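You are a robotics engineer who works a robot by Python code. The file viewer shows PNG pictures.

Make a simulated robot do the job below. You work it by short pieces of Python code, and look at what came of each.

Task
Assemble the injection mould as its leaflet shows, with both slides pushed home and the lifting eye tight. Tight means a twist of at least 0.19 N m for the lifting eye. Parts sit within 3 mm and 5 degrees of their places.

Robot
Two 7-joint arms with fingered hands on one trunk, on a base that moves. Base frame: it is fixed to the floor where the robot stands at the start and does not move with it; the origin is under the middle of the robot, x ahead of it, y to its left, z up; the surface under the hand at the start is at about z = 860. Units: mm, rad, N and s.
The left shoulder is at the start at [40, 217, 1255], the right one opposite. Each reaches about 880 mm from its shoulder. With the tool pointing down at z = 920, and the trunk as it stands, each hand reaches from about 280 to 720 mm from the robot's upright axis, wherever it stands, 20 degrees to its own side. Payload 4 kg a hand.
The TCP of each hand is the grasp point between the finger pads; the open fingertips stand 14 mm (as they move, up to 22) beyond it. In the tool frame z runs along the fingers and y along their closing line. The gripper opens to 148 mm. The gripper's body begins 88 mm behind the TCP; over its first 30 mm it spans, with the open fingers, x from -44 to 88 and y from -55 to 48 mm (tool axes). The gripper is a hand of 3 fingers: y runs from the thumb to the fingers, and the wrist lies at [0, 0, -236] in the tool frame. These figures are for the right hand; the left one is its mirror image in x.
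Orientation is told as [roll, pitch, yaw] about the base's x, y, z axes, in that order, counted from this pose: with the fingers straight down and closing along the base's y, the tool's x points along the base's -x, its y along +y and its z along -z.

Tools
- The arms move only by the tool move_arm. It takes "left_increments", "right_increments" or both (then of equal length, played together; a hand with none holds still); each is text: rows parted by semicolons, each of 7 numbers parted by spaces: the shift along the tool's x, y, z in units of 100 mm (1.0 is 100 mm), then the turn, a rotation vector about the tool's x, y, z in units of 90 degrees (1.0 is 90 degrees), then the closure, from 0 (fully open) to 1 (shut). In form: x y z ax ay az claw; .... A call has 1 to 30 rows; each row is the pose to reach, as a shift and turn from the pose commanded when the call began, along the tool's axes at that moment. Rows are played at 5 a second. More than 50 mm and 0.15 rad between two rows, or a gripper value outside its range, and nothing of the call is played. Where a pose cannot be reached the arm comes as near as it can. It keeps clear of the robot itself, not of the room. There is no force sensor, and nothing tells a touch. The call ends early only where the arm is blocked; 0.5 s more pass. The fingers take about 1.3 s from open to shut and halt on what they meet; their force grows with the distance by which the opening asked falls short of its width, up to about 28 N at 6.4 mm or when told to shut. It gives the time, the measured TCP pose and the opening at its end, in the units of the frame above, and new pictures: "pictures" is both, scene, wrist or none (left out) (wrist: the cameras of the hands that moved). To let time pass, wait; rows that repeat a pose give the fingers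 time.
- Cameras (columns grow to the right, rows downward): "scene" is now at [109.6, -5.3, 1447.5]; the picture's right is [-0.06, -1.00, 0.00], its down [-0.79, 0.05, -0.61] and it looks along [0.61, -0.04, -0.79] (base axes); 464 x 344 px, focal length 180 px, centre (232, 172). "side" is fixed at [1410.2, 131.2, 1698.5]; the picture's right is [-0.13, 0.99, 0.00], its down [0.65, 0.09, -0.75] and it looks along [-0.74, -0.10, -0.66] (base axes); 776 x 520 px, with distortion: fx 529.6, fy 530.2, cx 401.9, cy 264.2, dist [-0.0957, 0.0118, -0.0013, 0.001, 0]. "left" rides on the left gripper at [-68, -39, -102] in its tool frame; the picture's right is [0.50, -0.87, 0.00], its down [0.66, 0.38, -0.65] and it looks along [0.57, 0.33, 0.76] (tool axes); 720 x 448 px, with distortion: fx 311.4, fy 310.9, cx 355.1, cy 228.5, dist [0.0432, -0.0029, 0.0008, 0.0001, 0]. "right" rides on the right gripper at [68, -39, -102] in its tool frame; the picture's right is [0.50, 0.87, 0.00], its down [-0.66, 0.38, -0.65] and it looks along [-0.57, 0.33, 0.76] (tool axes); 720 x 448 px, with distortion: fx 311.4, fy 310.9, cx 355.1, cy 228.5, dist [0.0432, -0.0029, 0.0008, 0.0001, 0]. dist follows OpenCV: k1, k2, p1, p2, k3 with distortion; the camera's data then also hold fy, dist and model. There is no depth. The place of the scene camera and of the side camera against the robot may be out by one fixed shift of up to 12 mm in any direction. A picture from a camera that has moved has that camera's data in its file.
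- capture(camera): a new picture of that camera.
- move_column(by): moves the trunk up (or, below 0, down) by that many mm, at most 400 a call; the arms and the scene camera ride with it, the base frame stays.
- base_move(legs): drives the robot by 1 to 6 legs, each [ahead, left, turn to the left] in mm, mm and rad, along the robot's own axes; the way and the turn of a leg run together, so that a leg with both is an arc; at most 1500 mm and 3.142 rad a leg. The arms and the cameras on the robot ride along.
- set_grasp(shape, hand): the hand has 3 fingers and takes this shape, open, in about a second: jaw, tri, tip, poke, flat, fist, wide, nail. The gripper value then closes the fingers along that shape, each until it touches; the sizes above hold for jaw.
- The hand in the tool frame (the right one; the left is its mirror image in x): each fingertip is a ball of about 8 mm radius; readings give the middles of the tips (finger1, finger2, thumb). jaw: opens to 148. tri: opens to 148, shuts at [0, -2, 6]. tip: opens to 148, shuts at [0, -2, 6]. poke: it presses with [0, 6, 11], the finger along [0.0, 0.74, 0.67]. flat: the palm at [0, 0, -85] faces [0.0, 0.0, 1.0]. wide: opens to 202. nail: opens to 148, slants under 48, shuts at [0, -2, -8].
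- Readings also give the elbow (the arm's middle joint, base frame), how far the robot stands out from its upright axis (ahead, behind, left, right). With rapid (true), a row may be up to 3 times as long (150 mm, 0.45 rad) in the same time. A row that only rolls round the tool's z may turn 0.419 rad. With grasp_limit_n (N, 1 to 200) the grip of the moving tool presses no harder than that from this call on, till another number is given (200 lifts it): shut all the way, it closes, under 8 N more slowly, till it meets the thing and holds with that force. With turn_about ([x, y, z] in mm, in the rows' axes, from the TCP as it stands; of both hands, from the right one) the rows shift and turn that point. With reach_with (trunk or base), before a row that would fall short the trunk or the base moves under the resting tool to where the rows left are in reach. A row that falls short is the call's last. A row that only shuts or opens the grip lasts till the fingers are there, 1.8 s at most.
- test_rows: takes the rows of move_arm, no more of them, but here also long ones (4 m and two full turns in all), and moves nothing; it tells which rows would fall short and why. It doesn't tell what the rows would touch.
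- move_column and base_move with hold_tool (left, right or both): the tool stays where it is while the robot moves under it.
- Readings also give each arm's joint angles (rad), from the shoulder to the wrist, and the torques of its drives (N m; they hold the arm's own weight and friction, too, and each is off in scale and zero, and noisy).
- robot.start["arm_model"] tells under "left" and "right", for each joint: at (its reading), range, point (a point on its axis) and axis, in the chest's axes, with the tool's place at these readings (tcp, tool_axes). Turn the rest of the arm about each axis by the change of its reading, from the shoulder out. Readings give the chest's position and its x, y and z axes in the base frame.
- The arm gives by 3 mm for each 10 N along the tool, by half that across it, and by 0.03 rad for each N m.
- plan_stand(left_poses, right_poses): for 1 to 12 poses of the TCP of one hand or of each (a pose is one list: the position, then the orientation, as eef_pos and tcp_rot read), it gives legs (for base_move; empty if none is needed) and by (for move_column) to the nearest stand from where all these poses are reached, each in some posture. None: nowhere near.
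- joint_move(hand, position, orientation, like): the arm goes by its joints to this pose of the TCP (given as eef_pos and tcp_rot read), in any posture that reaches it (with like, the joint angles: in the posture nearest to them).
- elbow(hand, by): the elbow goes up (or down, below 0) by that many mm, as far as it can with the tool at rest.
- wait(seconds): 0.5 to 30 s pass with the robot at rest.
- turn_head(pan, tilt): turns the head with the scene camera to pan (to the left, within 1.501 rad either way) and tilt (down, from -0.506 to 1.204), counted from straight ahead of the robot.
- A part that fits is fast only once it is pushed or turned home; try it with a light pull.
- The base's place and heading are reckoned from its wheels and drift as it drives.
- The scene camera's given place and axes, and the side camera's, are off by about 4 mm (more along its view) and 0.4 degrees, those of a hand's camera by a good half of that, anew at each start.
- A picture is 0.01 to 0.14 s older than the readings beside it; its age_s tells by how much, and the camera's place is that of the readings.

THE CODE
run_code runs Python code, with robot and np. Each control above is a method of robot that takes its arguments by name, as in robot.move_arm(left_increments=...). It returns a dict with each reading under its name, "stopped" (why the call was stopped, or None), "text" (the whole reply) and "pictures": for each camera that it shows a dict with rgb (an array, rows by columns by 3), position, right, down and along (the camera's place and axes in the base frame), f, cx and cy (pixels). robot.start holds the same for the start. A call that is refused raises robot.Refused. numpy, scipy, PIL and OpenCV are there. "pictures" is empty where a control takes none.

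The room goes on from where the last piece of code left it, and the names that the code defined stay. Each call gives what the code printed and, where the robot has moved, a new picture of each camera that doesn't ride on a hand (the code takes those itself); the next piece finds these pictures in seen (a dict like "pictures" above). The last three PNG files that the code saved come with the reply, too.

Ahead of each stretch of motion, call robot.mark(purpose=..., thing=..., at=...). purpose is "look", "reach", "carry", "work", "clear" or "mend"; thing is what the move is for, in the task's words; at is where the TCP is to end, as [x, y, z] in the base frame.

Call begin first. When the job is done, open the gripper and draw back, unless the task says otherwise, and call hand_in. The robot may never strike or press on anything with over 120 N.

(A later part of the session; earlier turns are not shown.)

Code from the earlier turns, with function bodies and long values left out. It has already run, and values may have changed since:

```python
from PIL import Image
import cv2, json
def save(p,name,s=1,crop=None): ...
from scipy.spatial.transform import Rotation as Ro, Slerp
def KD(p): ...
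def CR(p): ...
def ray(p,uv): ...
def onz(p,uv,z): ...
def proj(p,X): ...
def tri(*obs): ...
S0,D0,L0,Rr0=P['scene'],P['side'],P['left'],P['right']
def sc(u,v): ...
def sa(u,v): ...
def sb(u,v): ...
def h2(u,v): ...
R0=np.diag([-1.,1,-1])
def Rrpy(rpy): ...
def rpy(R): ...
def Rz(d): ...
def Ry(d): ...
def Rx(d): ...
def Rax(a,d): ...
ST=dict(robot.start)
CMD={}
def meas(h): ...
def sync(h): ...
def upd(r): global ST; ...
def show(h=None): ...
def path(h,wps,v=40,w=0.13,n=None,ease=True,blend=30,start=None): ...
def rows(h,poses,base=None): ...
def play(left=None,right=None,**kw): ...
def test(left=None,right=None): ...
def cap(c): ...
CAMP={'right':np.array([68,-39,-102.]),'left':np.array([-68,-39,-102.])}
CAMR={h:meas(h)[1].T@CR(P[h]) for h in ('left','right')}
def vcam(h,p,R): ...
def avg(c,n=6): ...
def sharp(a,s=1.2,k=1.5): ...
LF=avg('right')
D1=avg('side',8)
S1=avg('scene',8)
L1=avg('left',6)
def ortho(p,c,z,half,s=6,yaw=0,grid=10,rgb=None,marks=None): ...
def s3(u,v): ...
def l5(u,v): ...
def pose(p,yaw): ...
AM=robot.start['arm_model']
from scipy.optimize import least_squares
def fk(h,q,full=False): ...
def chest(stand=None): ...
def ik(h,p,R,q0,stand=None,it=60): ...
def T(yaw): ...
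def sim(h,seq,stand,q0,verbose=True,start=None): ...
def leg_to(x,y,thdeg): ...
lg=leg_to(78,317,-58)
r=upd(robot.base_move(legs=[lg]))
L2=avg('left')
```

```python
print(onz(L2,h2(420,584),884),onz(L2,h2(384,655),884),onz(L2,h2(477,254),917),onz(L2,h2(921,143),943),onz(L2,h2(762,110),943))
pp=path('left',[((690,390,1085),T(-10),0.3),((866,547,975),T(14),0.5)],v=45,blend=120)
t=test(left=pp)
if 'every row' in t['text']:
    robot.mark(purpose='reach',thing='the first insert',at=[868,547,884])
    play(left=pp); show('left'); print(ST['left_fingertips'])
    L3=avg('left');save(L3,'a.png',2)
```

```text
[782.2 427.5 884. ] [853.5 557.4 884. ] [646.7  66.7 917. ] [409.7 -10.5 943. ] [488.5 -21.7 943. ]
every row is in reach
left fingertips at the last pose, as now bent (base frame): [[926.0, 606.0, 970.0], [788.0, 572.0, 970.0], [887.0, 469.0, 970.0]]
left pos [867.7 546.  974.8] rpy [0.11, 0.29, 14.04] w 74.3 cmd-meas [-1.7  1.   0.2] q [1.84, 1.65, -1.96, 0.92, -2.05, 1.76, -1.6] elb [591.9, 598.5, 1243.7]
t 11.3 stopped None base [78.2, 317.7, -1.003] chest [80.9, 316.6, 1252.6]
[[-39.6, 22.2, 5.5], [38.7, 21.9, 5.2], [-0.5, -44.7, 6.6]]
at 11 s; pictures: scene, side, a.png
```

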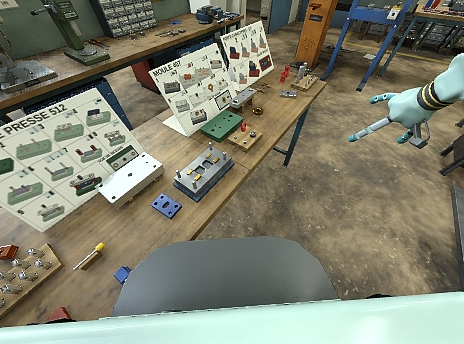

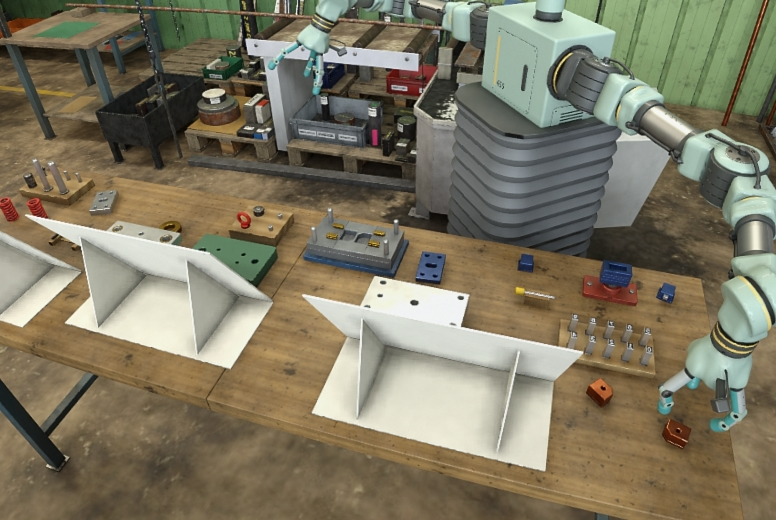

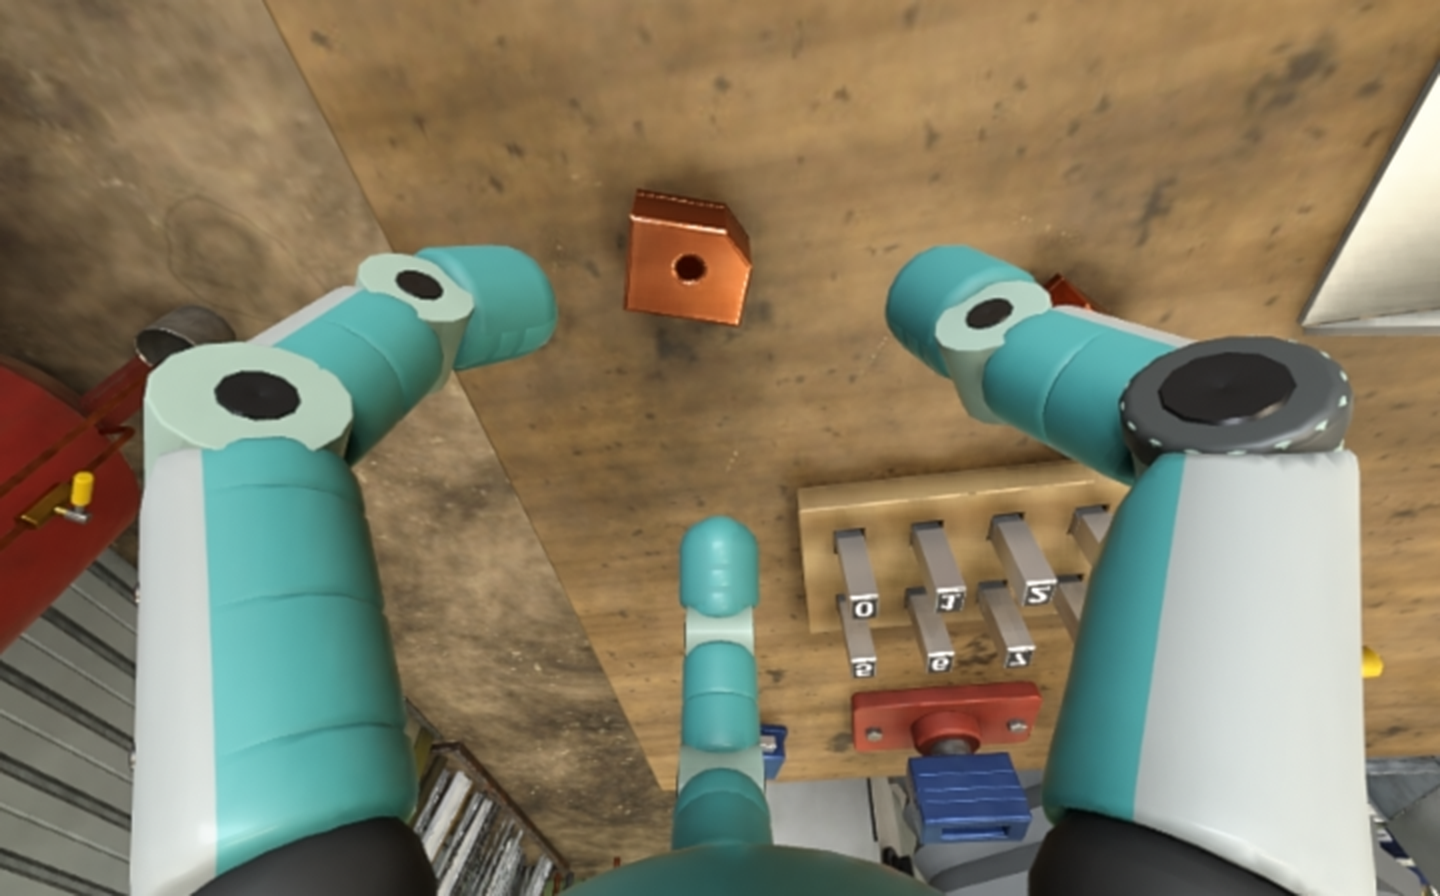

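```python
print(onz(L3,h2(689,268),884), tri((L3,h2(689,268)),(L2,h2(384,655))))
c=onz(L3,h2(689,268),884)
save(ortho(L3,c,884,(35,35),14,244,grid=5),'a.png')
save(L3,'b.png',10,(300,80,390,175))
```

```text
[864.3 556.7 884. ] (array([858.9, 560. , 879.4]), [4.0, 4.0])
at 11 s; pictures: a.png, b.png
```

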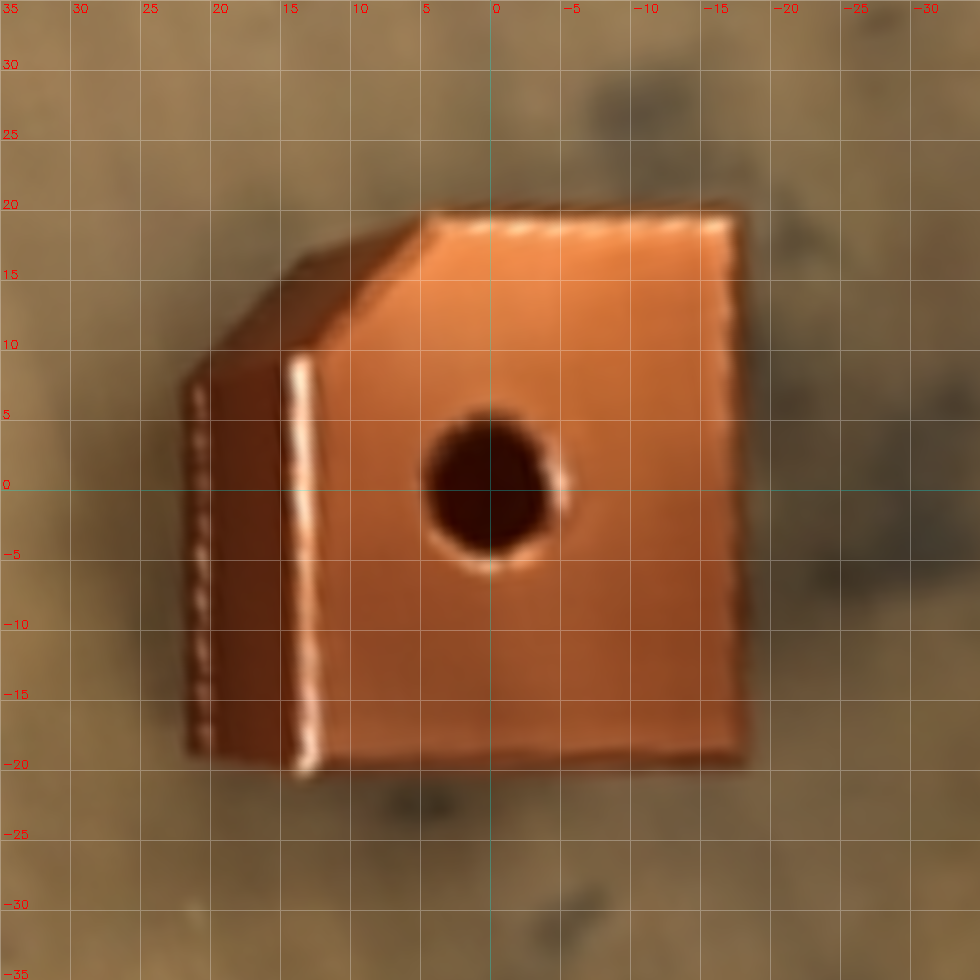

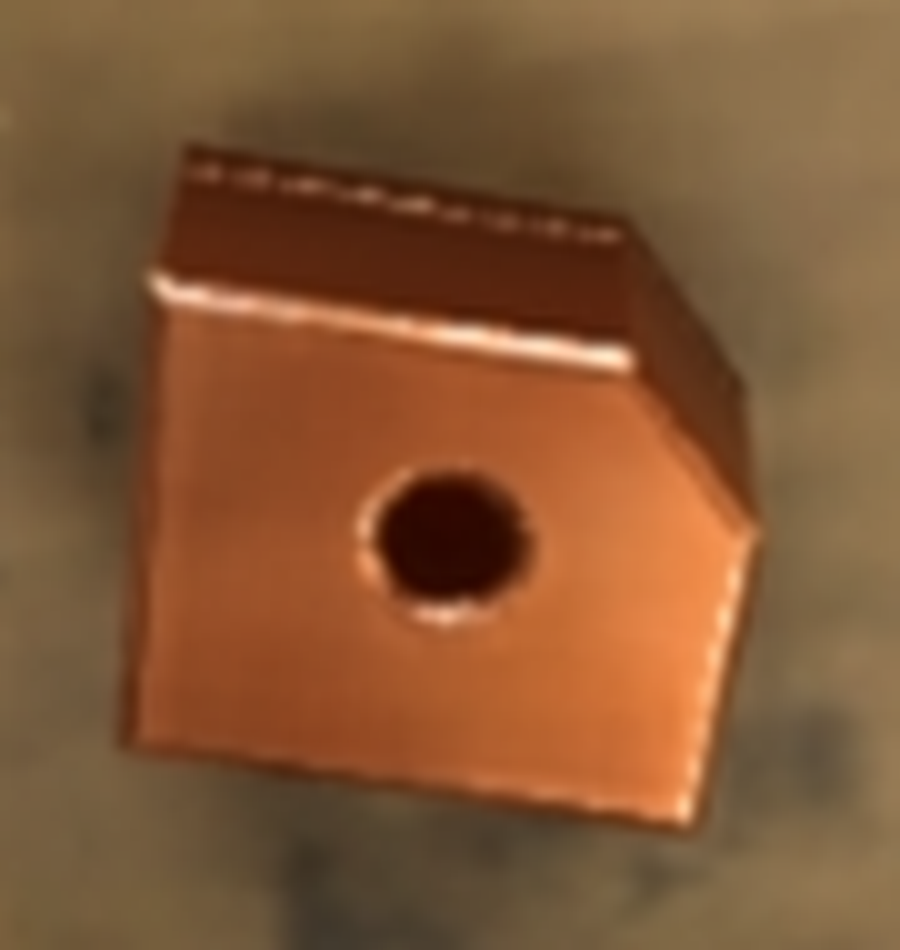

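```python
def view(p,crop,s,polys=(),pts=(),rgb=None):
    x0,y0,x1,y1=[int(round(v)) for v in crop]
    im=np.array(Image.fromarray(p['rgb'] if rgb is None else rgb).crop((x0,y0,x1,y1)).resize((int((x1-x0)*s),int((y1-y0)*s)),Image.BICUBIC))
    def m(X): return ((proj(p,X)-[x0,y0]+0.5)*s-0.5)
    for pl_,col in polys:
        cv2.polylines(im,[np.round(m(pl_)*16).astype(np.int32)],False,col,1,cv2.LINE_AA,4)
    for X in pts:
        q=m(X)[0]; cv2.drawMarker(im,(int(q[0]),int(q[1])),(255,0,0),cv2.MARKER_CROSS,12,1)
    return im
def circ(c,r,n=(0,0,1),k=48):
    n=np.array(n,float);n/=np.linalg.norm(n);a=np.cross(n,[1,0.1,0.03]);a/=np.linalg.norm(a);b=np.cross(n,a)
    t=np.linspace(0,2*np.pi,k+1);return np.array(c)+r*(np.outer(np.cos(t),a)+np.outer(np.sin(t),b))
def balls(p,h,r=8):
    pc,R=meas(h);return [(circ(pc+R@np.array(t),r,pc+R@np.array(t)-p['position']),(255,0,0)) for t in ST[h+'_fingertips']]
save(view(L3,(200,90,540,330),4.5,balls(L3,'left')),'a.png')
pc,R=meas('left');print(R.T@(L3['position']-pc),np.round(R.T@CR(L3),3).tolist())
```

```text
[ -70.2  -37.9 -102.3] [[0.502, 0.655, 0.565], [-0.865, 0.381, 0.327], [-0.001, -0.653, 0.758]]
at 11 s; pictures: a.png
```

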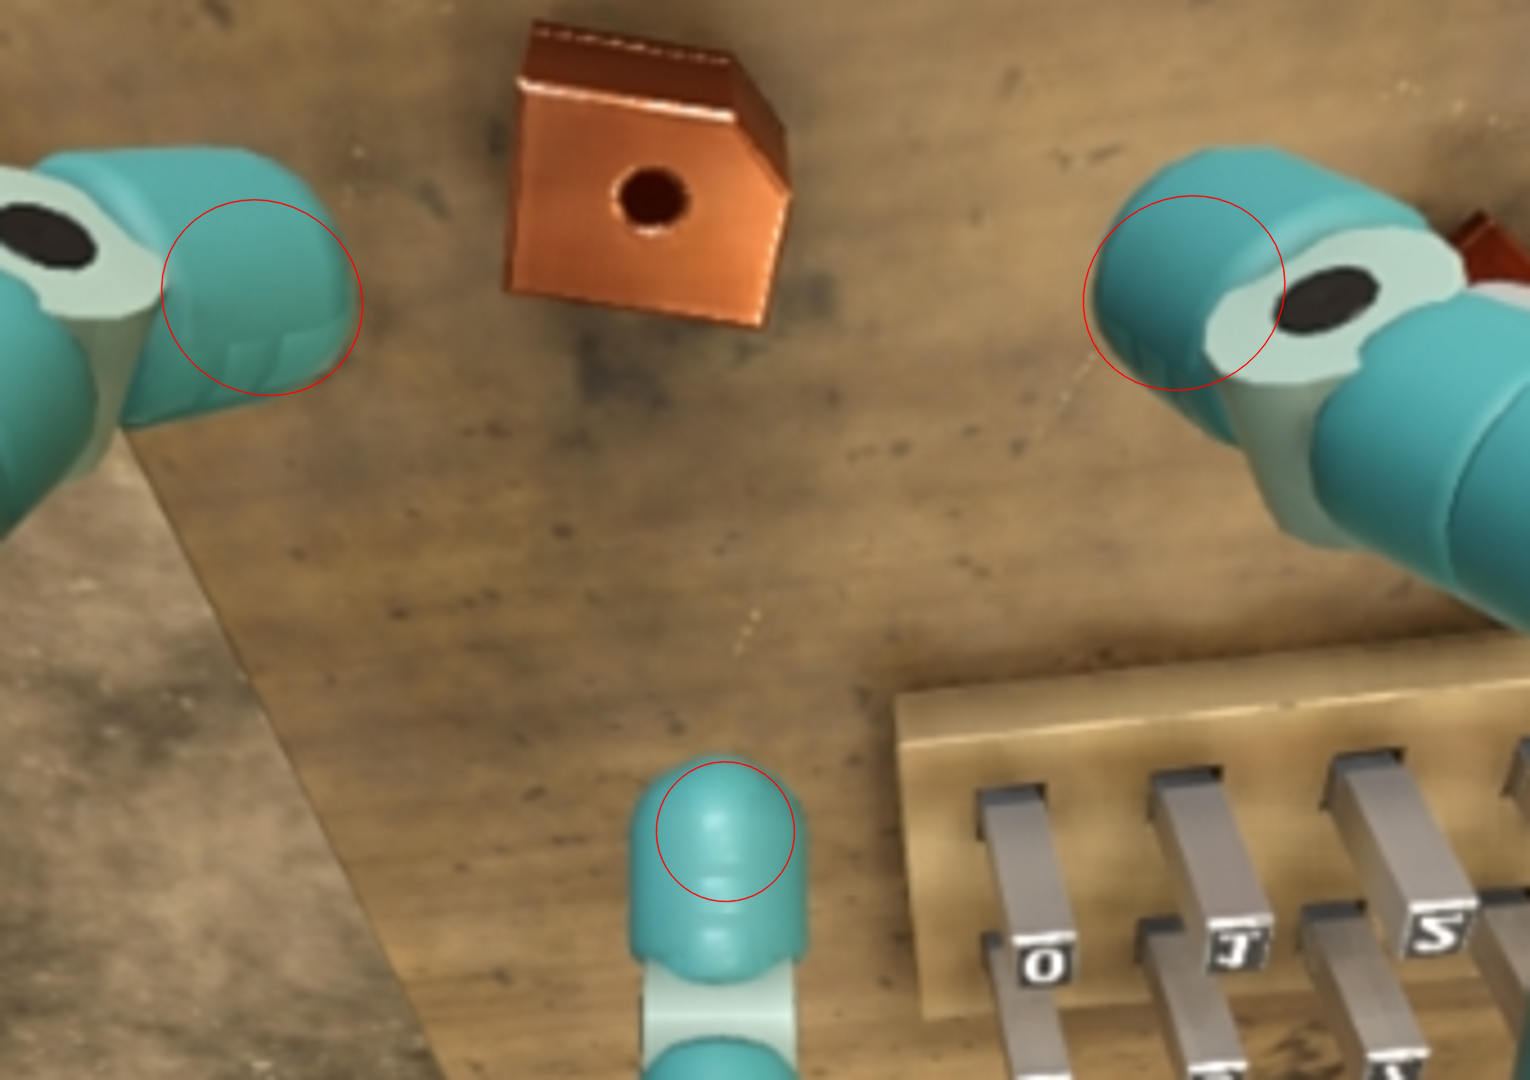

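```python
r=robot.capture(camera='left');print(r.keys())
for i in range(3):
    p=cap('left');M=CR(p)@CAMR['left'].T;print(p['position'],p['position']-M@CAMP['left'],np.round(np.degrees(rpy(M)),2).tolist())
print(CMD['left'][0],np.degrees(rpy(CMD['left'][1])),meas('left')[0])
for nm,p,h in (('L0',L0,'left'),('L1',L1,'left'),('L2',L2,'left'),('R0',Rr0,'right'),('LF',LF,'right')):
    M=CR(p)@CAMR[h].T;print(nm,p['position']-M@CAMP[h],np.round(np.degrees(rpy(M)),2).tolist())
```

```text
dict_keys(['stopped', 'text', 'taken', 'pictures'])
[ 945.5  526.2 1076.7] [869.7 547.9 975.1] [0.14, 0.23, 13.85]
[ 945.5  526.2 1076.7] [869.7 547.9 975.1] [0.14, 0.23, 13.85]
[ 945.5  526.2 1076.7] [869.7 547.9 975.1] [0.14, 0.23, 13.85]
[866. 547. 975.] [ 0.  0. 14.] [867.7 546.  974.8]
L0 [ 514.9  187.7 1173.8] [0.06, 0.11, 0.0]
L1 [ 514.4  186.9 1172.9] [0.14, 0.15, 0.01]
L2 [ 512.7  -12.6 1174.3] [0.07, 0.07, -57.42]
R0 [ 349.9 -157.4 1205.7] [0.17, 0.11, -0.06]
LF [ 515.5 -469.2 1101. ] [16.3, -25.59, -39.64]
at 11 s; pictures: none, as the robot has not moved
```

```python
CAMR_N={}
for h,sg in(('right',1),('left',-1)):
    al=np.array([-0.5665*sg,0.3271,0.7564]);ri=np.array([0.5,0.8660*sg,0]);dn=np.cross(al,ri)
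    CAMR_N[h]=np.array([ri,dn,al]).T
    print(np.round(CAMR_N[h],3).tolist(),np.round(CAMR[h],3).tolist())
CAL={h:(CAMP[h].astype(float),CAMR_N[h].copy()) for h in CAMP}
def setpose(q):
    h=q['hand'];p,R=q['cmd'];q['position']=p+R@CAL[h][0];q['right'],q['down'],q['along']=(R@CAL[h][1]).T;return q
PICS=[]
def tag(q,h):
    q=dict(q);q['hand']=h;q['cmd']=(CMD[h][0].copy(),CMD[h][1].copy());q['meas']=meas(h)
    M=CR(q)@CAMR_N[h].T;q['rep']=(q['position']-M@CAMP[h],M);q['tips']=np.array(ST[h+'_fingertips']);PICS.append(q)
    return setpose(q)
def shot(h,n=4):
    q=tag(avg(h,n),h)
    print('shot',h,'cmd',q['cmd'][0],'meas-cmd',q['meas'][0]-q['cmd'][0],'pic-cmd',q['rep'][0]-q['cmd'][0],'rot',np.round(np.degrees(Ro.from_matrix(q['meas'][1]@q['cmd'][1].T).as_rotvec()),2).tolist(),np.round(np.degrees(Ro.from_matrix(q['rep'][1]@q['cmd'][1].T).as_rotvec()),2).tolist(),'w',ST[h+'_grip_width'])
    return q
L3=tag(L3,'left')
play(left=path('left',[((862,557.5,920),T(14.5),0.58)],v=25))
L4=shot('left');print(ST['left_fingertips'])
save(view(L4,(200,70,540,310),4.5,balls(L4,'left')),'a.png')
```

```text
[[0.5, -0.655, -0.566], [0.866, 0.378, 0.327], [0.0, -0.654, 0.756]] [[0.497, -0.655, -0.568], [0.867, 0.377, 0.324], [0.002, -0.654, 0.756]]
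[[0.5, 0.655, 0.566], [-0.866, 0.378, 0.327], [0.0, -0.654, 0.756]] [[0.499, 0.655, 0.567], [-0.866, 0.379, 0.325], [-0.002, -0.653, 0.757]]
shot left cmd [862.  557.5 920. ] meas-cmd [0.6 1.4 2.5] pic-cmd [2.8 1.6 1.2] rot [0.14, 0.15, -0.06] [0.16, 0.1, -0.07] w 62.2
[[-34.3, 18.9, 5.9], [33.9, 18.6, 5.7], [-0.1, -39.9, 5.9]]
at 14 s; pictures: scene, side, a.png
```

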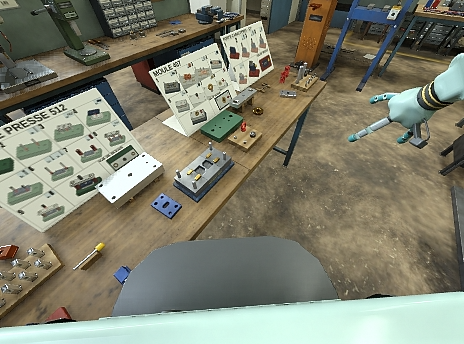

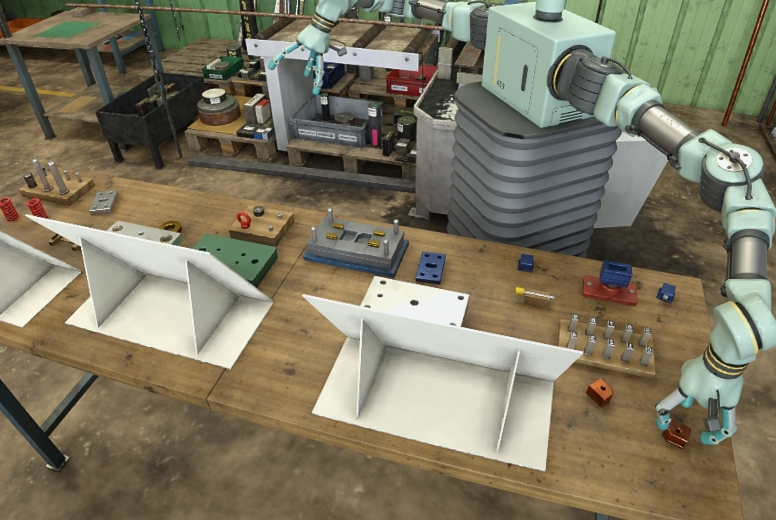

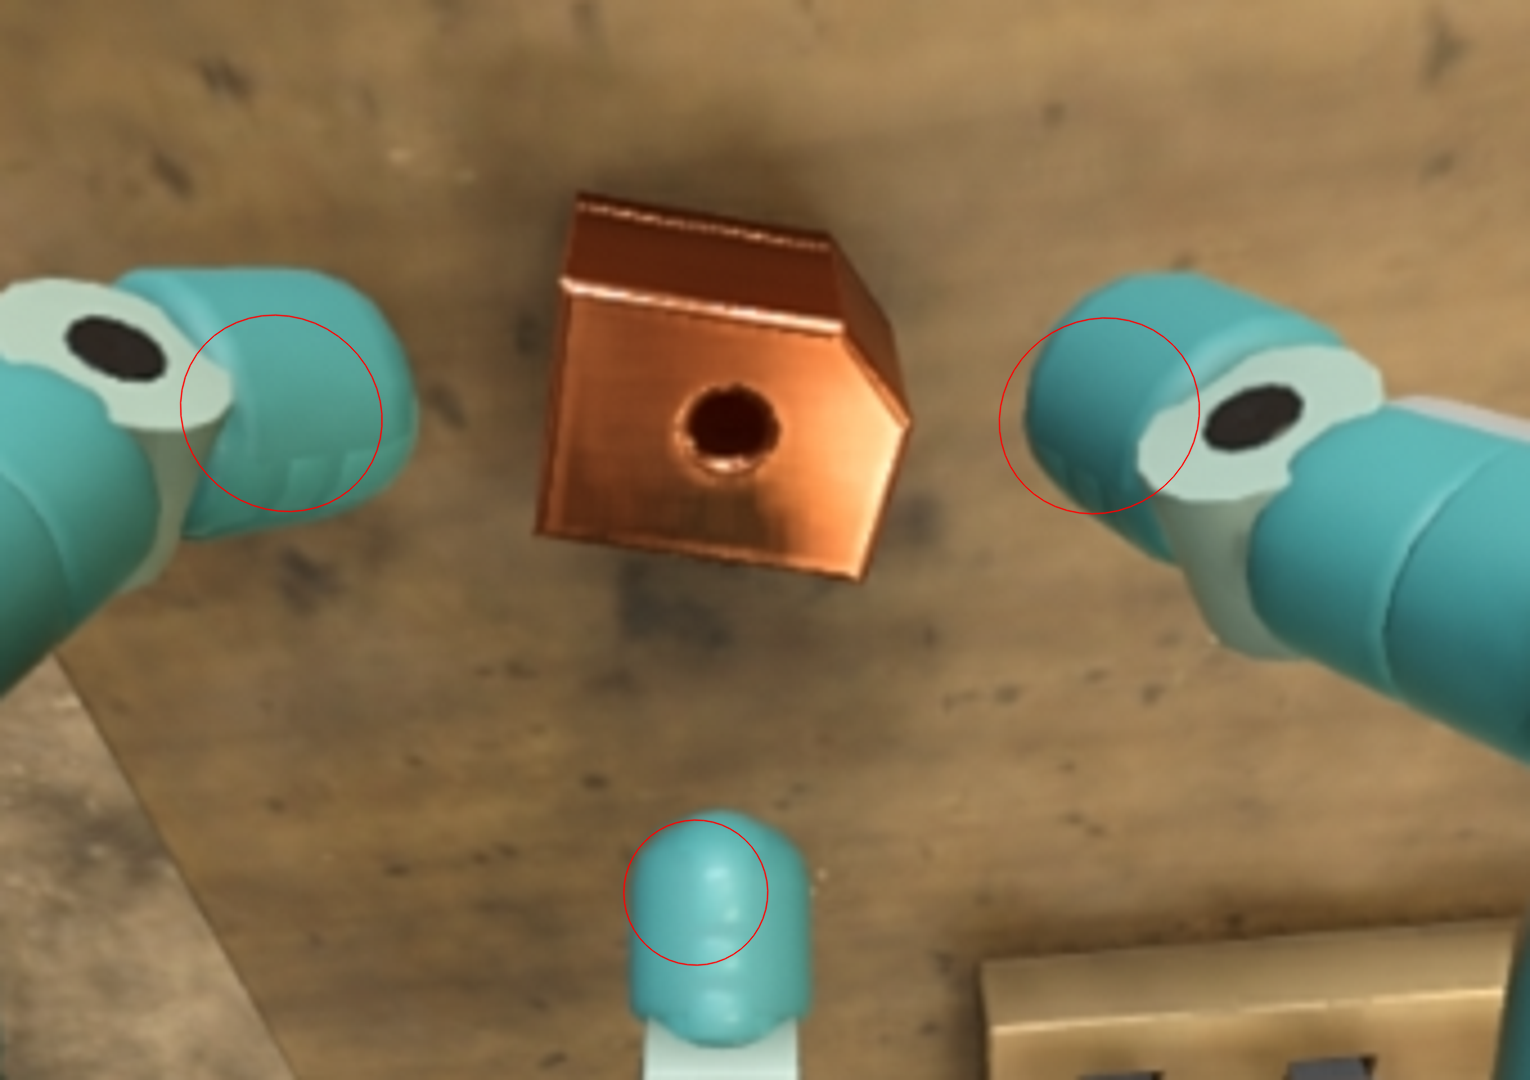

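```python
def balls(p,h=None,r=8):
    pc,R=p['cmd'];return [(circ(pc+R@np.array(t),r,pc+R@np.array(t)-p['position']),(255,0,0)) for t in p['tips']]
def gray(a): return cv2.cvtColor(a,cv2.COLOR_RGB2GRAY).astype(np.float32)
def hp(a,s=6): g=gray(a); return g-cv2.GaussianBlur(g,(0,0),s)
def plane_matches(pa,pb,z,centers,half=14,search=8,s=2,thr=0.6):
    out=[]
    for c in centers:
        A=hp(ortho(pa,c,z,(half,half),s,0,0));B=hp(ortho(pb,c,z,(half+search,half+search),s,0,0))
        m=cv2.matchTemplate(B,A,cv2.TM_CCOEFF_NORMED);j,i=np.unravel_index(m.argmax(),m.shape)
        if m.max()<thr or j in(0,m.shape[0]-1) or i in(0,m.shape[1]-1): continue
        dj=0.5*(m[j-1,i]-m[j+1,i])/(m[j-1,i]-2*m[j,i]+m[j+1,i]);di=0.5*(m[j,i-1]-m[j,i+1])/(m[j,i-1]-2*m[j,i]+m[j,i+1])
        d=np.array([search-(j+dj)/s,search-(i+di)/s,0]);X=np.array([c[0],c[1],z])
        out.append((proj(pa,X)[0],proj(pb,X+d)[0],m.max()))
    return out
def tablepts(p,z=860,step=30,extra=None):
    a=p['rgb'].astype(int);hsv=cv2.cvtColor(p['rgb'],cv2.COLOR_RGB2HSV)
    m=((hsv[...,0]>8)&(hsv[...,0]<28)&(hsv[...,1]<150)&(hsv[...,1]>25)).astype(np.uint8)
    return m
def okpatch(p,m,c,z,half):
    uv=proj(p,[[c[0]+i*half,c[1]+j*half,z] for i in(-1,-.5,0,.5,1) for j in(-1,-.5,0,.5,1)])
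    if (uv<3).any() or (uv[:,0]>716).any() or (uv[:,1]>444).any(): return False
    return m[uv[:,1].astype(int),uv[:,0].astype(int)].mean()>0.95
def match_table(pa,pb,z=860,half=14,search=8,box=None,step=22):
    ma,mb=tablepts(pa),tablepts(pb);c0=pb['cmd'][0]
    box=box or (c0[0]-220,c0[0]+220,c0[1]-220,c0[1]+220)
    cs=[(x,y) for x in np.arange(box[0],box[1],step) for y in np.arange(box[2],box[3],step) if okpatch(pa,ma,(x,y),z,half+2) and okpatch(pb,mb,(x,y),z,half+2)]
    return plane_matches(pa,pb,z,cs,half,search)
M34=match_table(L3,L4,box=(700,980,380,640));print(len(M34))
for a,b,s in M34[::3]: print(a,b,round(s,2),tri((L3,a),(L4,b)))
def v4(u,v): return (200+(u+.5)/4.5-.5,70+(v+.5)/4.5-.5)
def v3(u,v): return (300+(u+.5)/10-.5,80+(v+.5)/10-.5)
for a,b in [((450,540),(730,428)),((122,742),(535,532)),((698,834),(863,582)),((762,530),(912,420)),((150,275),(560,280)),((185,145),(578,192)),((625,212),(830,232))]:
    print(tri((L3,v3(*a)),(L4,v4(*b))))
```

```text
26
[457.  254.9] [489.8 299. ] 0.75 (array([716.9, 491.3, 874.5]), [1.3, 1.3])
[405.  232.1] [426.5 270.7] 0.83 (array([741.1, 533.2, 856.4]), [1.0, 1.0])
[425.6 208.8] [453.4 245.6] 0.94 (array([764. , 510.9, 856.7]), [1.1, 1.1])
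[395.8 194.5] [418.5 229.6] 0.9 (array([785.1, 533.2, 855.2]), [1.0, 1.0])
[337.9 185.4] [348.7 219. ] 0.91 (array([804.4, 579.3, 850.5]), [0.9, 0.9])
[544.4 105. ] [617.3 127.3] 0.92 (array([833.4, 424.1, 860.9]), [0.9, 0.9])
[475.3  92.1] [529.7 110.9] 0.92 (array([855.4, 468. , 861.5]), [0.9, 0.9])
[403.4  78. ] [438.3  93. ] 0.92 (array([877.7, 511.7, 863.1]), [0.9, 0.9])
[294.9  72.9] [298.7  85.6] 0.9 (array([892.1, 584.2, 830.6]), [0.9, 0.9])
(array([859.4, 555.6, 879.5]), [0.9, 0.9])
(array([848.3, 583.9, 872.7]), [0.7, 0.7])
(array([833.4, 545.3, 878.5]), [0.9, 0.9])
(array([855. , 535.5, 880.4]), [1.0, 1.0])
(array([878.8, 569.9, 873.1]), [0.8, 0.8])
(array([879.9, 569. , 851.4]), [1.0, 1.0])
(array([871.4, 540.2, 863.1]), [1.0, 1.0])
at 14 s; pictures: none, as the robot has not moved
```

```python
def rv(v): return Ro.from_rotvec(v).as_matrix()
def und(p,uv):
    K,D=KD(p);return cv2.undistortPointsIter(np.array(uv,float).reshape(-1,1,2),K,D,None,None,(3,50,1e-9))[:,0,:]
def BA(h,pics,plane,points,z0=860,zs=3,sym=True,verbose=True,sp=0.6,sr=0.15,apply=True,extra=None):
    """plane: list of (i,j,matches); points: dict name->list of (i,uv)"""
    n=len(pics);names=list(points)
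    PM=[(i,j,und(pics[i],[m[0] for m in M]),und(pics[j],[m[1] for m in M])) for i,j,M in plane if len(M)]
    PT={k:[(i,und(pics[i],[uv])[0]) for i,uv in v] for k,v in points.items()}
    X0=[tri(*[(pics[i],uv) for i,uv in points[k]])[0] for k in names]
    def cams(x):
        t=CAMP[h]+x[:3];Rm=rv(x[3:6])@CAMR_N[h];out=[]
        for i,q in enumerate(pics):
            d=x[13+6*i:19+6*i];R=rv(d[3:])@q['cmd'][1];out.append((q['cmd'][0]+d[:3]+R@t,R@Rm))
        return t,Rm,out
    def f(x):
        t,Rm,C=cams(x);z=x[6];bias=x[7:13]
        r=[x[:3]/2.0,x[3:6]/np.radians(0.4),[(z-z0)/zs],bias[:3]/2,bias[3:]/np.radians(0.3)]
        for i,q in enumerate(pics):
            d=x[13+6*i:19+6*i];r+=[d[:3]/sp,d[3:]/np.radians(sr)]
            for k in('meas','rep'):
                r+=[(q[k][0]-q['cmd'][0]-d[:3]-bias[:3])/1.0]
                r+=[(Ro.from_matrix(q[k][1]@q['cmd'][1].T).as_rotvec()-d[3:]-bias[3:])/np.radians(0.09)]
        for i,j,a,b in PM:
            o,Ri=C[i];d=np.c_[a,np.ones(len(a))]@Ri.T
            nrm=rv(-bias[3:])@np.array([0,0,1.]);pc=np.r_[pics[j]['cmd'][0][:2],z]
            X=o+d*(((pc-o)@nrm)/(d@nrm))[:,None]
            Y=(X-C[j][0])@C[j][1];e=((Y[:,:2]/Y[:,2:]-b)*311/0.3).ravel();r.append(e/np.sqrt(np.sqrt(1+(e/1.5)**2)))
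        for k,nm in enumerate(names):
            X=x[13+6*n+3*k:16+6*n+3*k]
            for i,a in PT[nm]:
                Y=(X-C[i][0])@C[i][1];r.append((Y[:2]/Y[2]-a)*311/0.4)
        if sym:
            for X,u,s in SYM[h]:
                Y=(np.array(X)-t)@Rm;r.append([(Y[0]/Y[2]*311.4+355.1-u)/s])
        if extra: r.append(extra(x,t,Rm,C,{nm:x[13+6*n+3*k:16+6*n+3*k] for k,nm in enumerate(names)}))
        return np.concatenate([np.ravel(a) for a in r])
    x0=np.r_[np.zeros(6),z0,np.zeros(6+6*n),np.ravel(X0)]
    s=least_squares(f,x0,x_scale='jac');x=s.x;sd=np.sqrt(np.diag(np.linalg.inv(s.jac.T@s.jac)))
    t,Rm,C=cams(x);Pn={nm:x[13+6*n+3*k:16+6*n+3*k] for k,nm in enumerate(names)}
    if verbose:
        print('cost',round(2*s.cost,1),'n',len(s.fun),'mount',x[:3],sd[:3],np.round(np.degrees(x[3:6]),2).tolist(),np.round(np.degrees(sd[3:6]),2).tolist(),'table z %.1f +- %.1f'%(x[6],sd[6]),'bias',x[7:10],np.round(np.degrees(x[10:13]),2).tolist())
        for i in range(n): print(' pic',i,x[13+6*i:16+6*i],np.round(np.degrees(x[16+6*i:19+6*i]),2).tolist())
        for k,nm in enumerate(names): print(' ',nm,Pn[nm],sd[13+6*n+3*k:16+6*n+3*k])
    if apply:
        CAL[h]=(t,Rm)
        for q,(o,R) in zip(pics,C): q['position']=o;q['right'],q['down'],q['along']=R.T
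    return Pn,x
SYM={'left':[((0,0,6),360.3,0.5),((34,19.63,6),360.0,0.5),((-19,-10.97,-45),362.5,1.5)],'right':[]}
pts={k:[(0,v3(*a)),(1,v4(*b))] for k,(a,b) in dict(hole=((450,540),(730,428)),c1=((122,742),(535,532)),c2=((698,834),(863,582)),c3=((762,530),(912,420)),b1=((185,145),(578,192)),b2=((625,212),(830,232))).items()}
Pn,x=BA('left',[L3,L4],[(0,1,M34)],pts,zs=10)
```

```text
cost 114.3 n 128 mount [-0.7  1.1 -0.1] [1.8 1.1 2. ] [0.09, -0.52, 0.24] [0.22, 0.27, 0.28] table z 857.6 +- 3.0 bias [2.  0.6 0.8] [0.09, 0.17, -0.05]
 pic 0 [ 0.4 -0.7 -0.5] [-0.09, 0.09, 0.02]
 pic 1 [-0.2  0.7  0.6] [0.08, -0.06, -0.03]
  hole [864.6 556.4 885.5] [2.6 0.9 3.8]
  c1 [856.3 582.3 883.2] [2.7 1.3 3.9]
  c2 [838.2 546.7 882.1] [2.8 0.8 3.6]
  c3 [858.3 537.2 882.3] [2.6 0.8 3.7]
  b1 [885.5 568.6 861.8] [2.8 1.4 6.1]
  b2 [873.7 541.9 862.8] [2.7 0.8 4.7]
at 14 s; pictures: none, as the robot has not moved
```

```python
Pn,x=BA('left',[setpose(L3),setpose(L4)],[(0,1,M34)],pts,z0=859.3,zs=1.5,verbose=False)
print(Pn,x[6])
save(np.hstack([ortho(q,(861,556),883.5,(30,30),13,244.5,grid=5) for q in (L3,L4)]),'a.png')
```

```text
{'hole': array([864.8, 556.3, 886.7]), 'c1': array([856.6, 582.1, 884.5]), 'c2': array([838.5, 546.7, 883.3]), 'c3': array([858.6, 537.2, 883.5]), 'b1': array([885.6, 568.4, 863.1]), 'b2': array([873.9, 541.8, 864.2])} 858.9311438537665
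at 14 s; pictures: a.png
```

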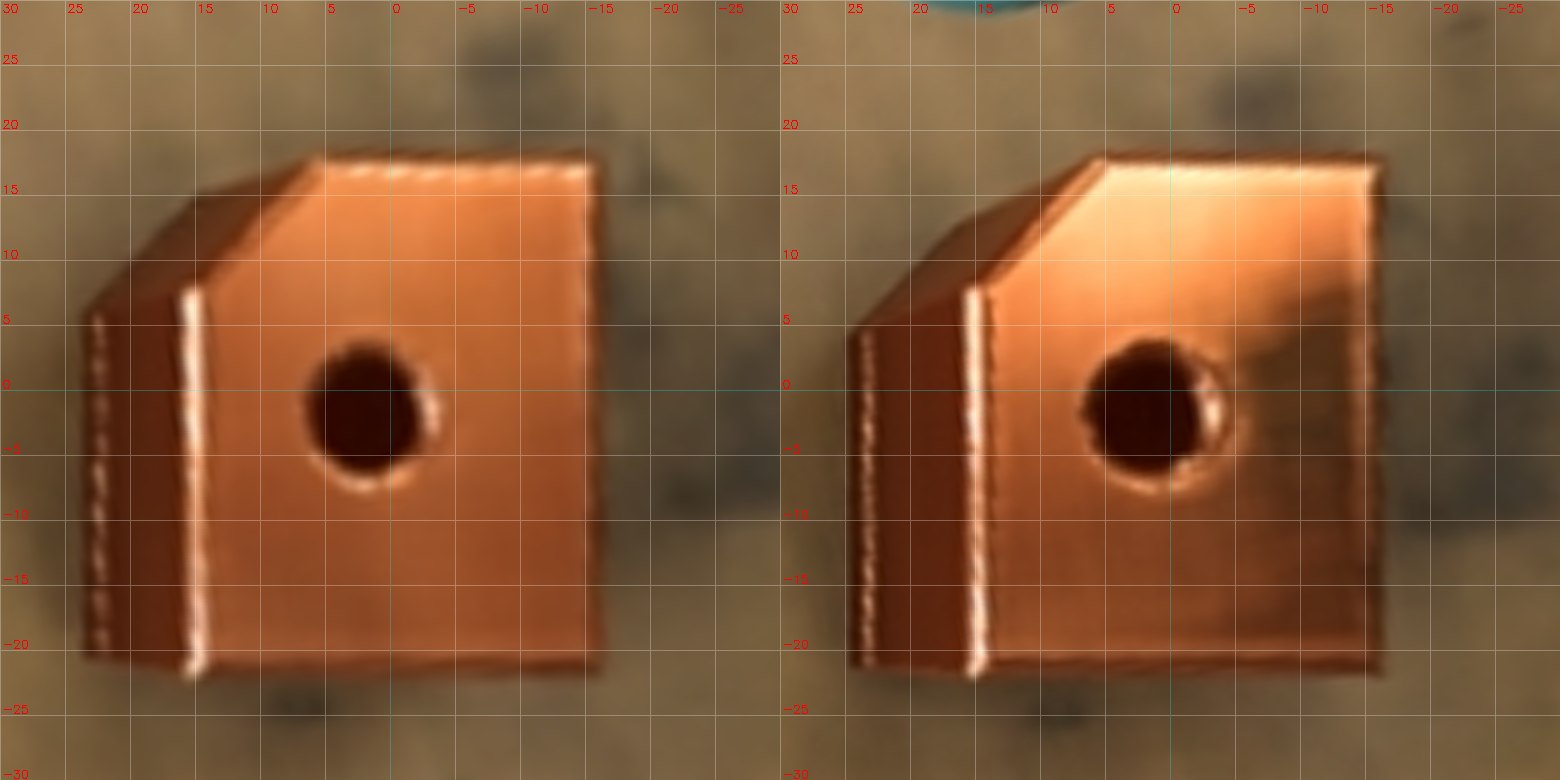

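```python
def grip(h,c,n=1,**kw):
    p,R=CMD[h]; return play(**{h:[(p,R,c)]*n},**kw)
play(left=path('left',[((865.3,558.5,896),T(14.7),0.6),((865.3,558.5,885),T(14.7),0.62)],v=18,blend=8))
grip('left',1.0,grasp_limit_n=20)
L5=shot('left');print(ST['left_fingertips'],ST['left_joint torques'])
save(view(L5,(220,110,500,330),5,balls(L5)),'a.png')
```

```text
shot left cmd [865.3 558.5 885. ] meas-cmd [0.3 2.4 1.4] pic-cmd [0.7 2.3 1.3] rot [0.14, 0.15, -0.26] [0.11, 0.13, -0.33] w 31.1
[[-20.2, 13.1, 6.2], [20.4, 13.1, 4.7], [-0.2, -21.3, 7.0]] [4.3, 0.13, 3.73, -1.96, 0.02, -0.15, -0.08]
at 16 s; pictures: scene, side, a.png
```

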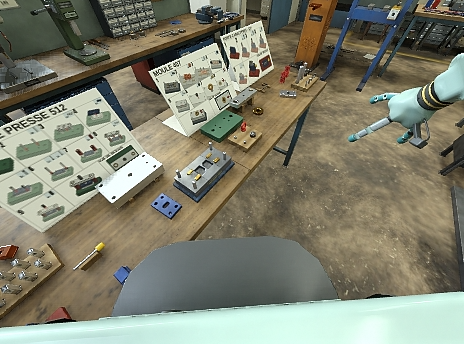

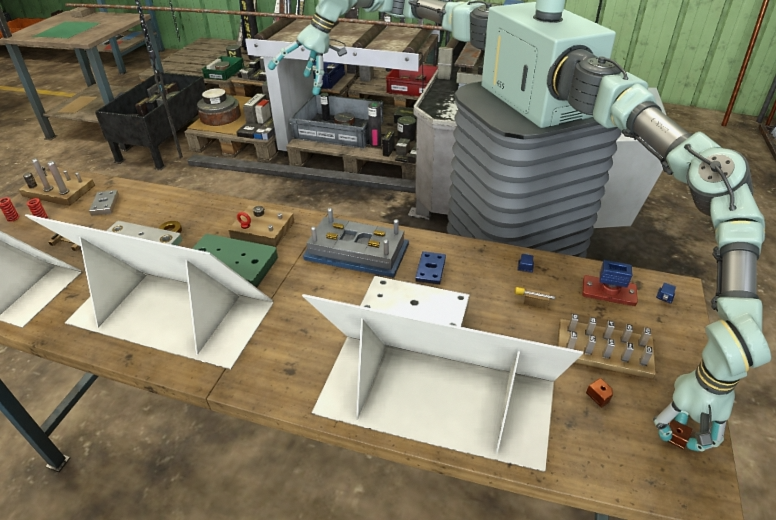

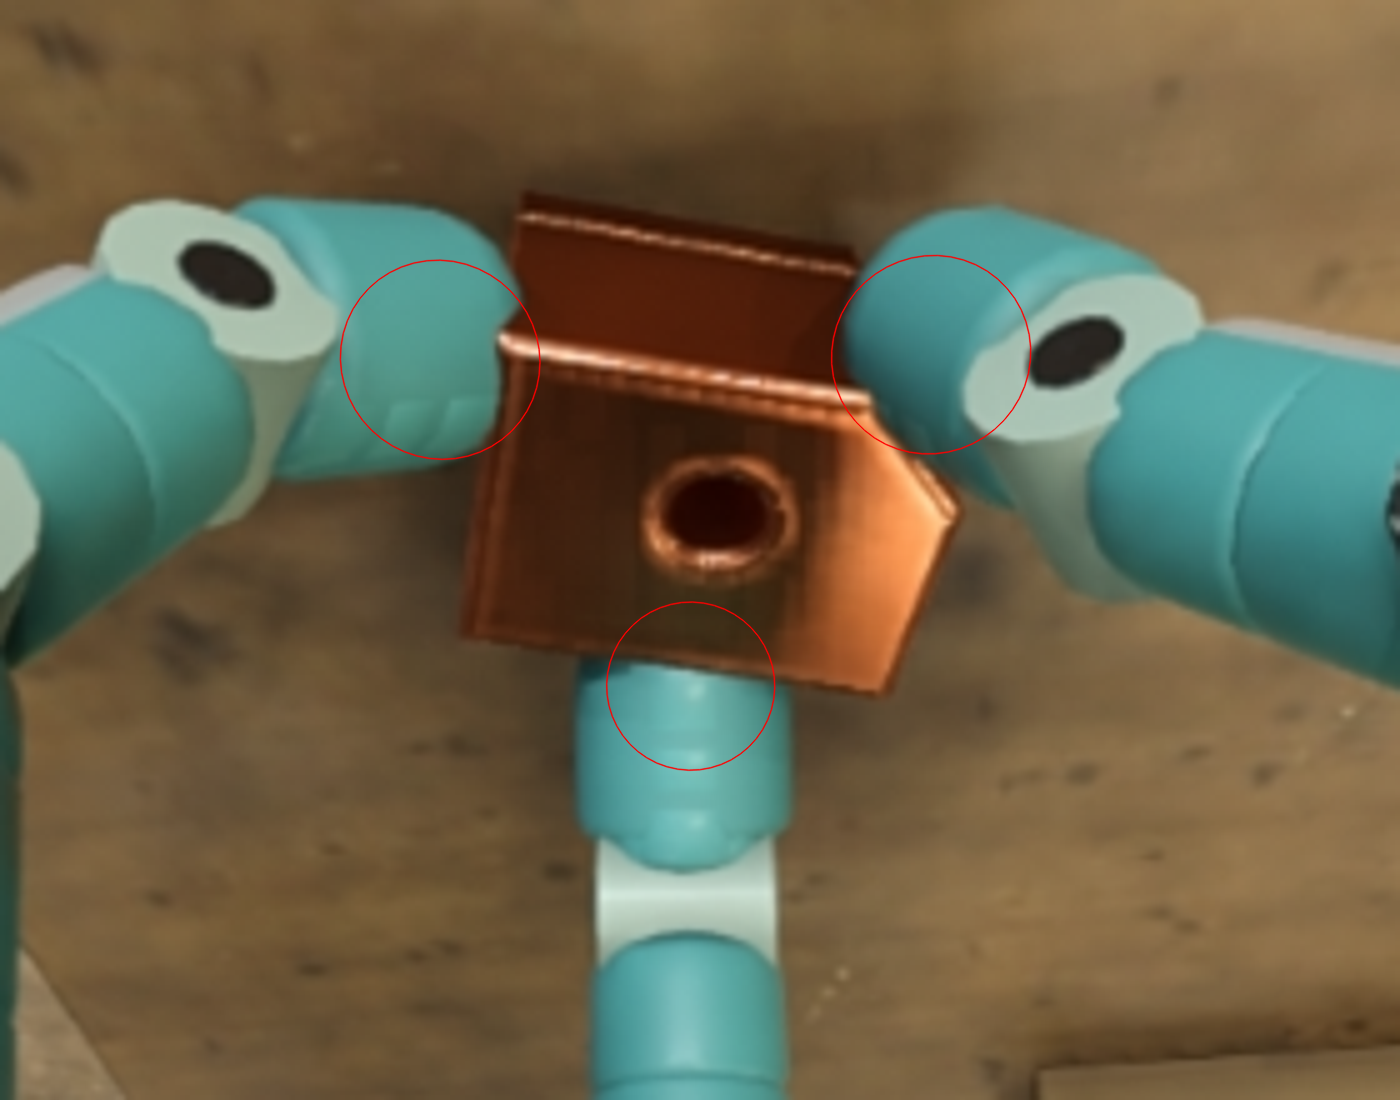

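```python
pp=path('left',[((865,558,960),T(14.7)),((690,370,1010),T(-15)),((442,-88,995),T(-58))],v=45,blend=70)
t=test(left=pp)
if 'every row' in t['text']:
    robot.mark(purpose='carry',thing='the first insert',at=[442,-88,920])
    play(left=pp); L6=shot('left');print(ST['left_fingertips'],ST['left_joint torques']);show('left')
    save(L6,'a.png',2)
```

```text
every row is in reach
left fingertips at the last pose, as now bent (base frame): [[464.0, -96.0, 990.0], [443.0, -62.0, 991.0], [424.0, -97.0, 990.0]]
shot left cmd [442. -88. 995.] meas-cmd [0.4 1.3 1.7] pic-cmd [1.4 1.4 1.5] rot [-0.07, -0.11, 0.19] [-0.06, -0.26, 0.26] w 32.0
[[-20.1, 10.7, 5.1], [19.5, 11.0, 4.8], [-0.4, -24.0, 6.2]] [20.11, 0.45, 7.54, 0.72, -0.08, -0.1, 0.0]
left pos [442.4 -86.7 996.7] rpy [0.06, -0.11, -57.81] w 32.0 cmd-meas [-0.4 -1.3 -1.7] q [1.61, 0.39, -1.69, 1.54, -2.09, 1.76, -0.98] elb [567.2, 166.5, 1262.2]
t 21.5 stopped None base [78.2, 317.7, -1.003] chest [81.0, 312.0, 1253.5]
at 21 s; pictures: scene, side, a.png
```

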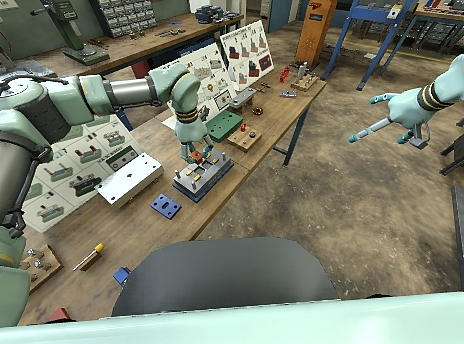

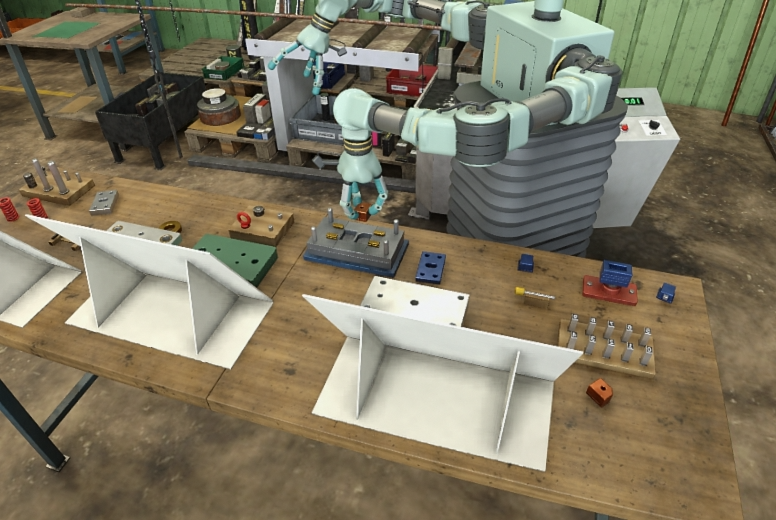

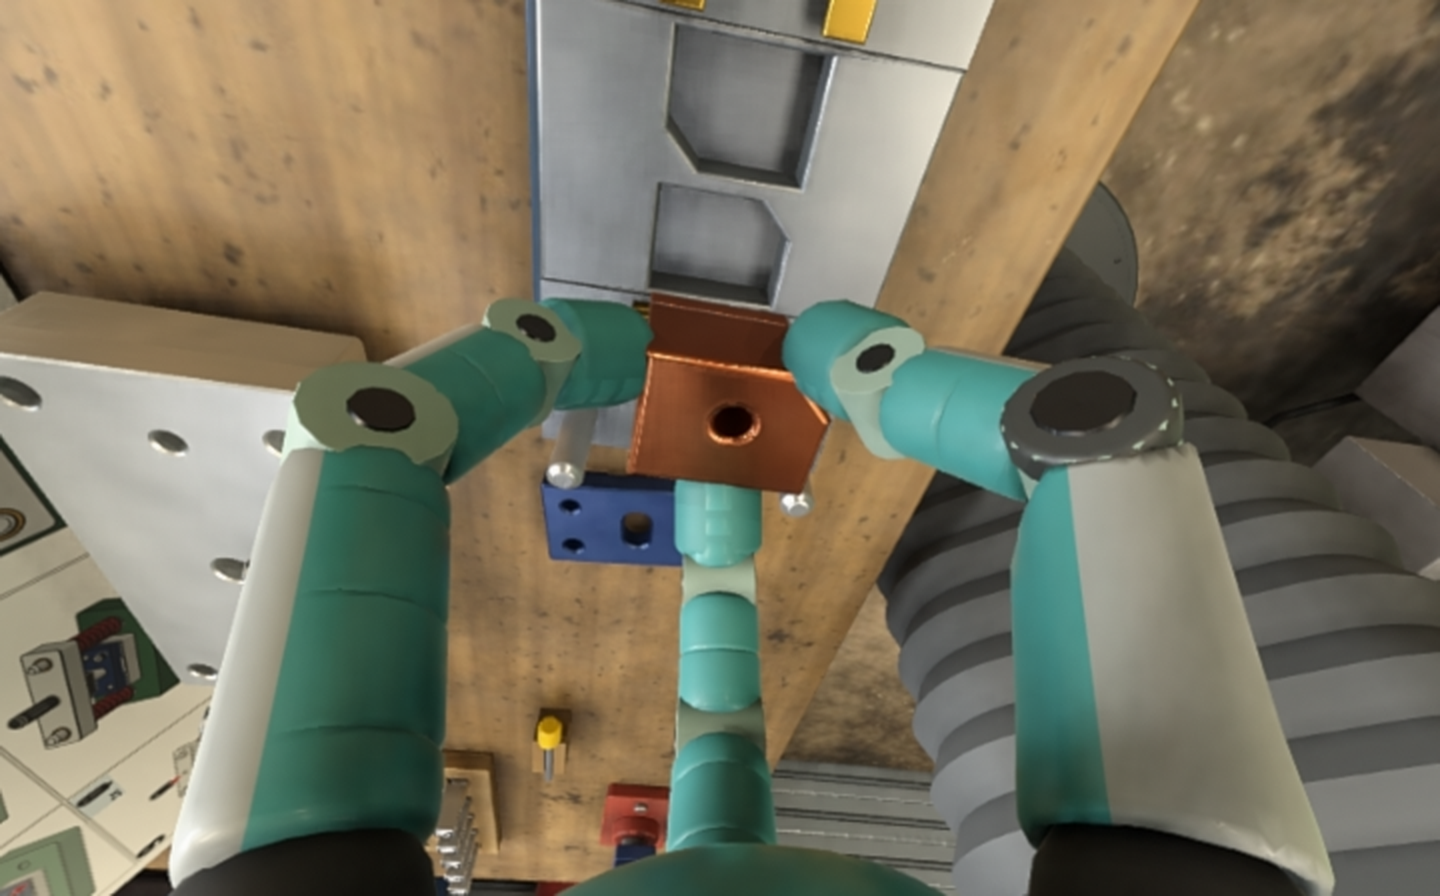

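```python
q=dict(L2);q['hand']='left';q['cmd']=(np.array([513.1,-14.7,1173.7]),Rrpy([-0.001,0.001,-1.001]));q['meas']=q['cmd']
M=CR(q)@CAMR_N['left'].T;q['rep']=(q['position']-M@CAMP['left'],M);q['tips']=np.array(robot.start['left_fingertips']);L2=setpose(q)
M26=match_table(L2,L6,box=(340,720,-150,360),step=20);M45=match_table(L4,L5,box=(740,980,400,640),step=18,half=10,search=5);M35=match_table(L3,L5,box=(740,980,400,640),step=18,half=10,search=5)
print(len(M26),len(M45),len(M35))
save(view(L2,(330,0,500,170),7),'a.png');save(view(L6,(255,120,425,290),7),'b.png')
pics=[L3,L4,L5,L2,L6]
Pn,x=BA('left',pics,[(0,1,M34),(1,2,M45),(0,2,M35),(3,4,M26)],pts,z0=859.3,zs=3)
```

```text
81 36 39
cost 236.5 n 494 mount [-0.8  1.1 -0.2] [1.8 1.1 1.7] [-0.03, -0.2, 0.29] [0.08, 0.1, 0.23] table z 858.8 +- 1.8 bias [1.1 1.2 0.9] [0.04, 0.09, -0.04]
 pic 0 [ 1.2 -1.1 -0.5] [-0.05, 0.15, 0.03]
 pic 1 [0.2 0.4 0.7] [0.11, -0.03, -0.03]
 pic 2 [-0.7  0.7 -0.2] [0.05, 0.08, -0.25]
 pic 3 [-0.5 -0.  -0.5] [-0.05, -0.1, -0.03]
 pic 4 [-0.2  0.   0.6] [-0.06, -0.22, 0.26]
  hole [864.4 556.3 886.5] [2.4 0.8 3.2]
  c1 [856.1 582.1 884.3] [2.5 1.1 3.2]
  c2 [838.  546.6 883.2] [2.5 0.7 2.9]
  c3 [858.1 537.1 883.3] [2.4 0.7 3. ]
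  b1 [885.  568.5 862.4] [2.6 1.2 5.7]
  b2 [873.3 541.7 863.7] [2.4 0.7 4.1]
at 21 s; pictures: a.png, b.png
```

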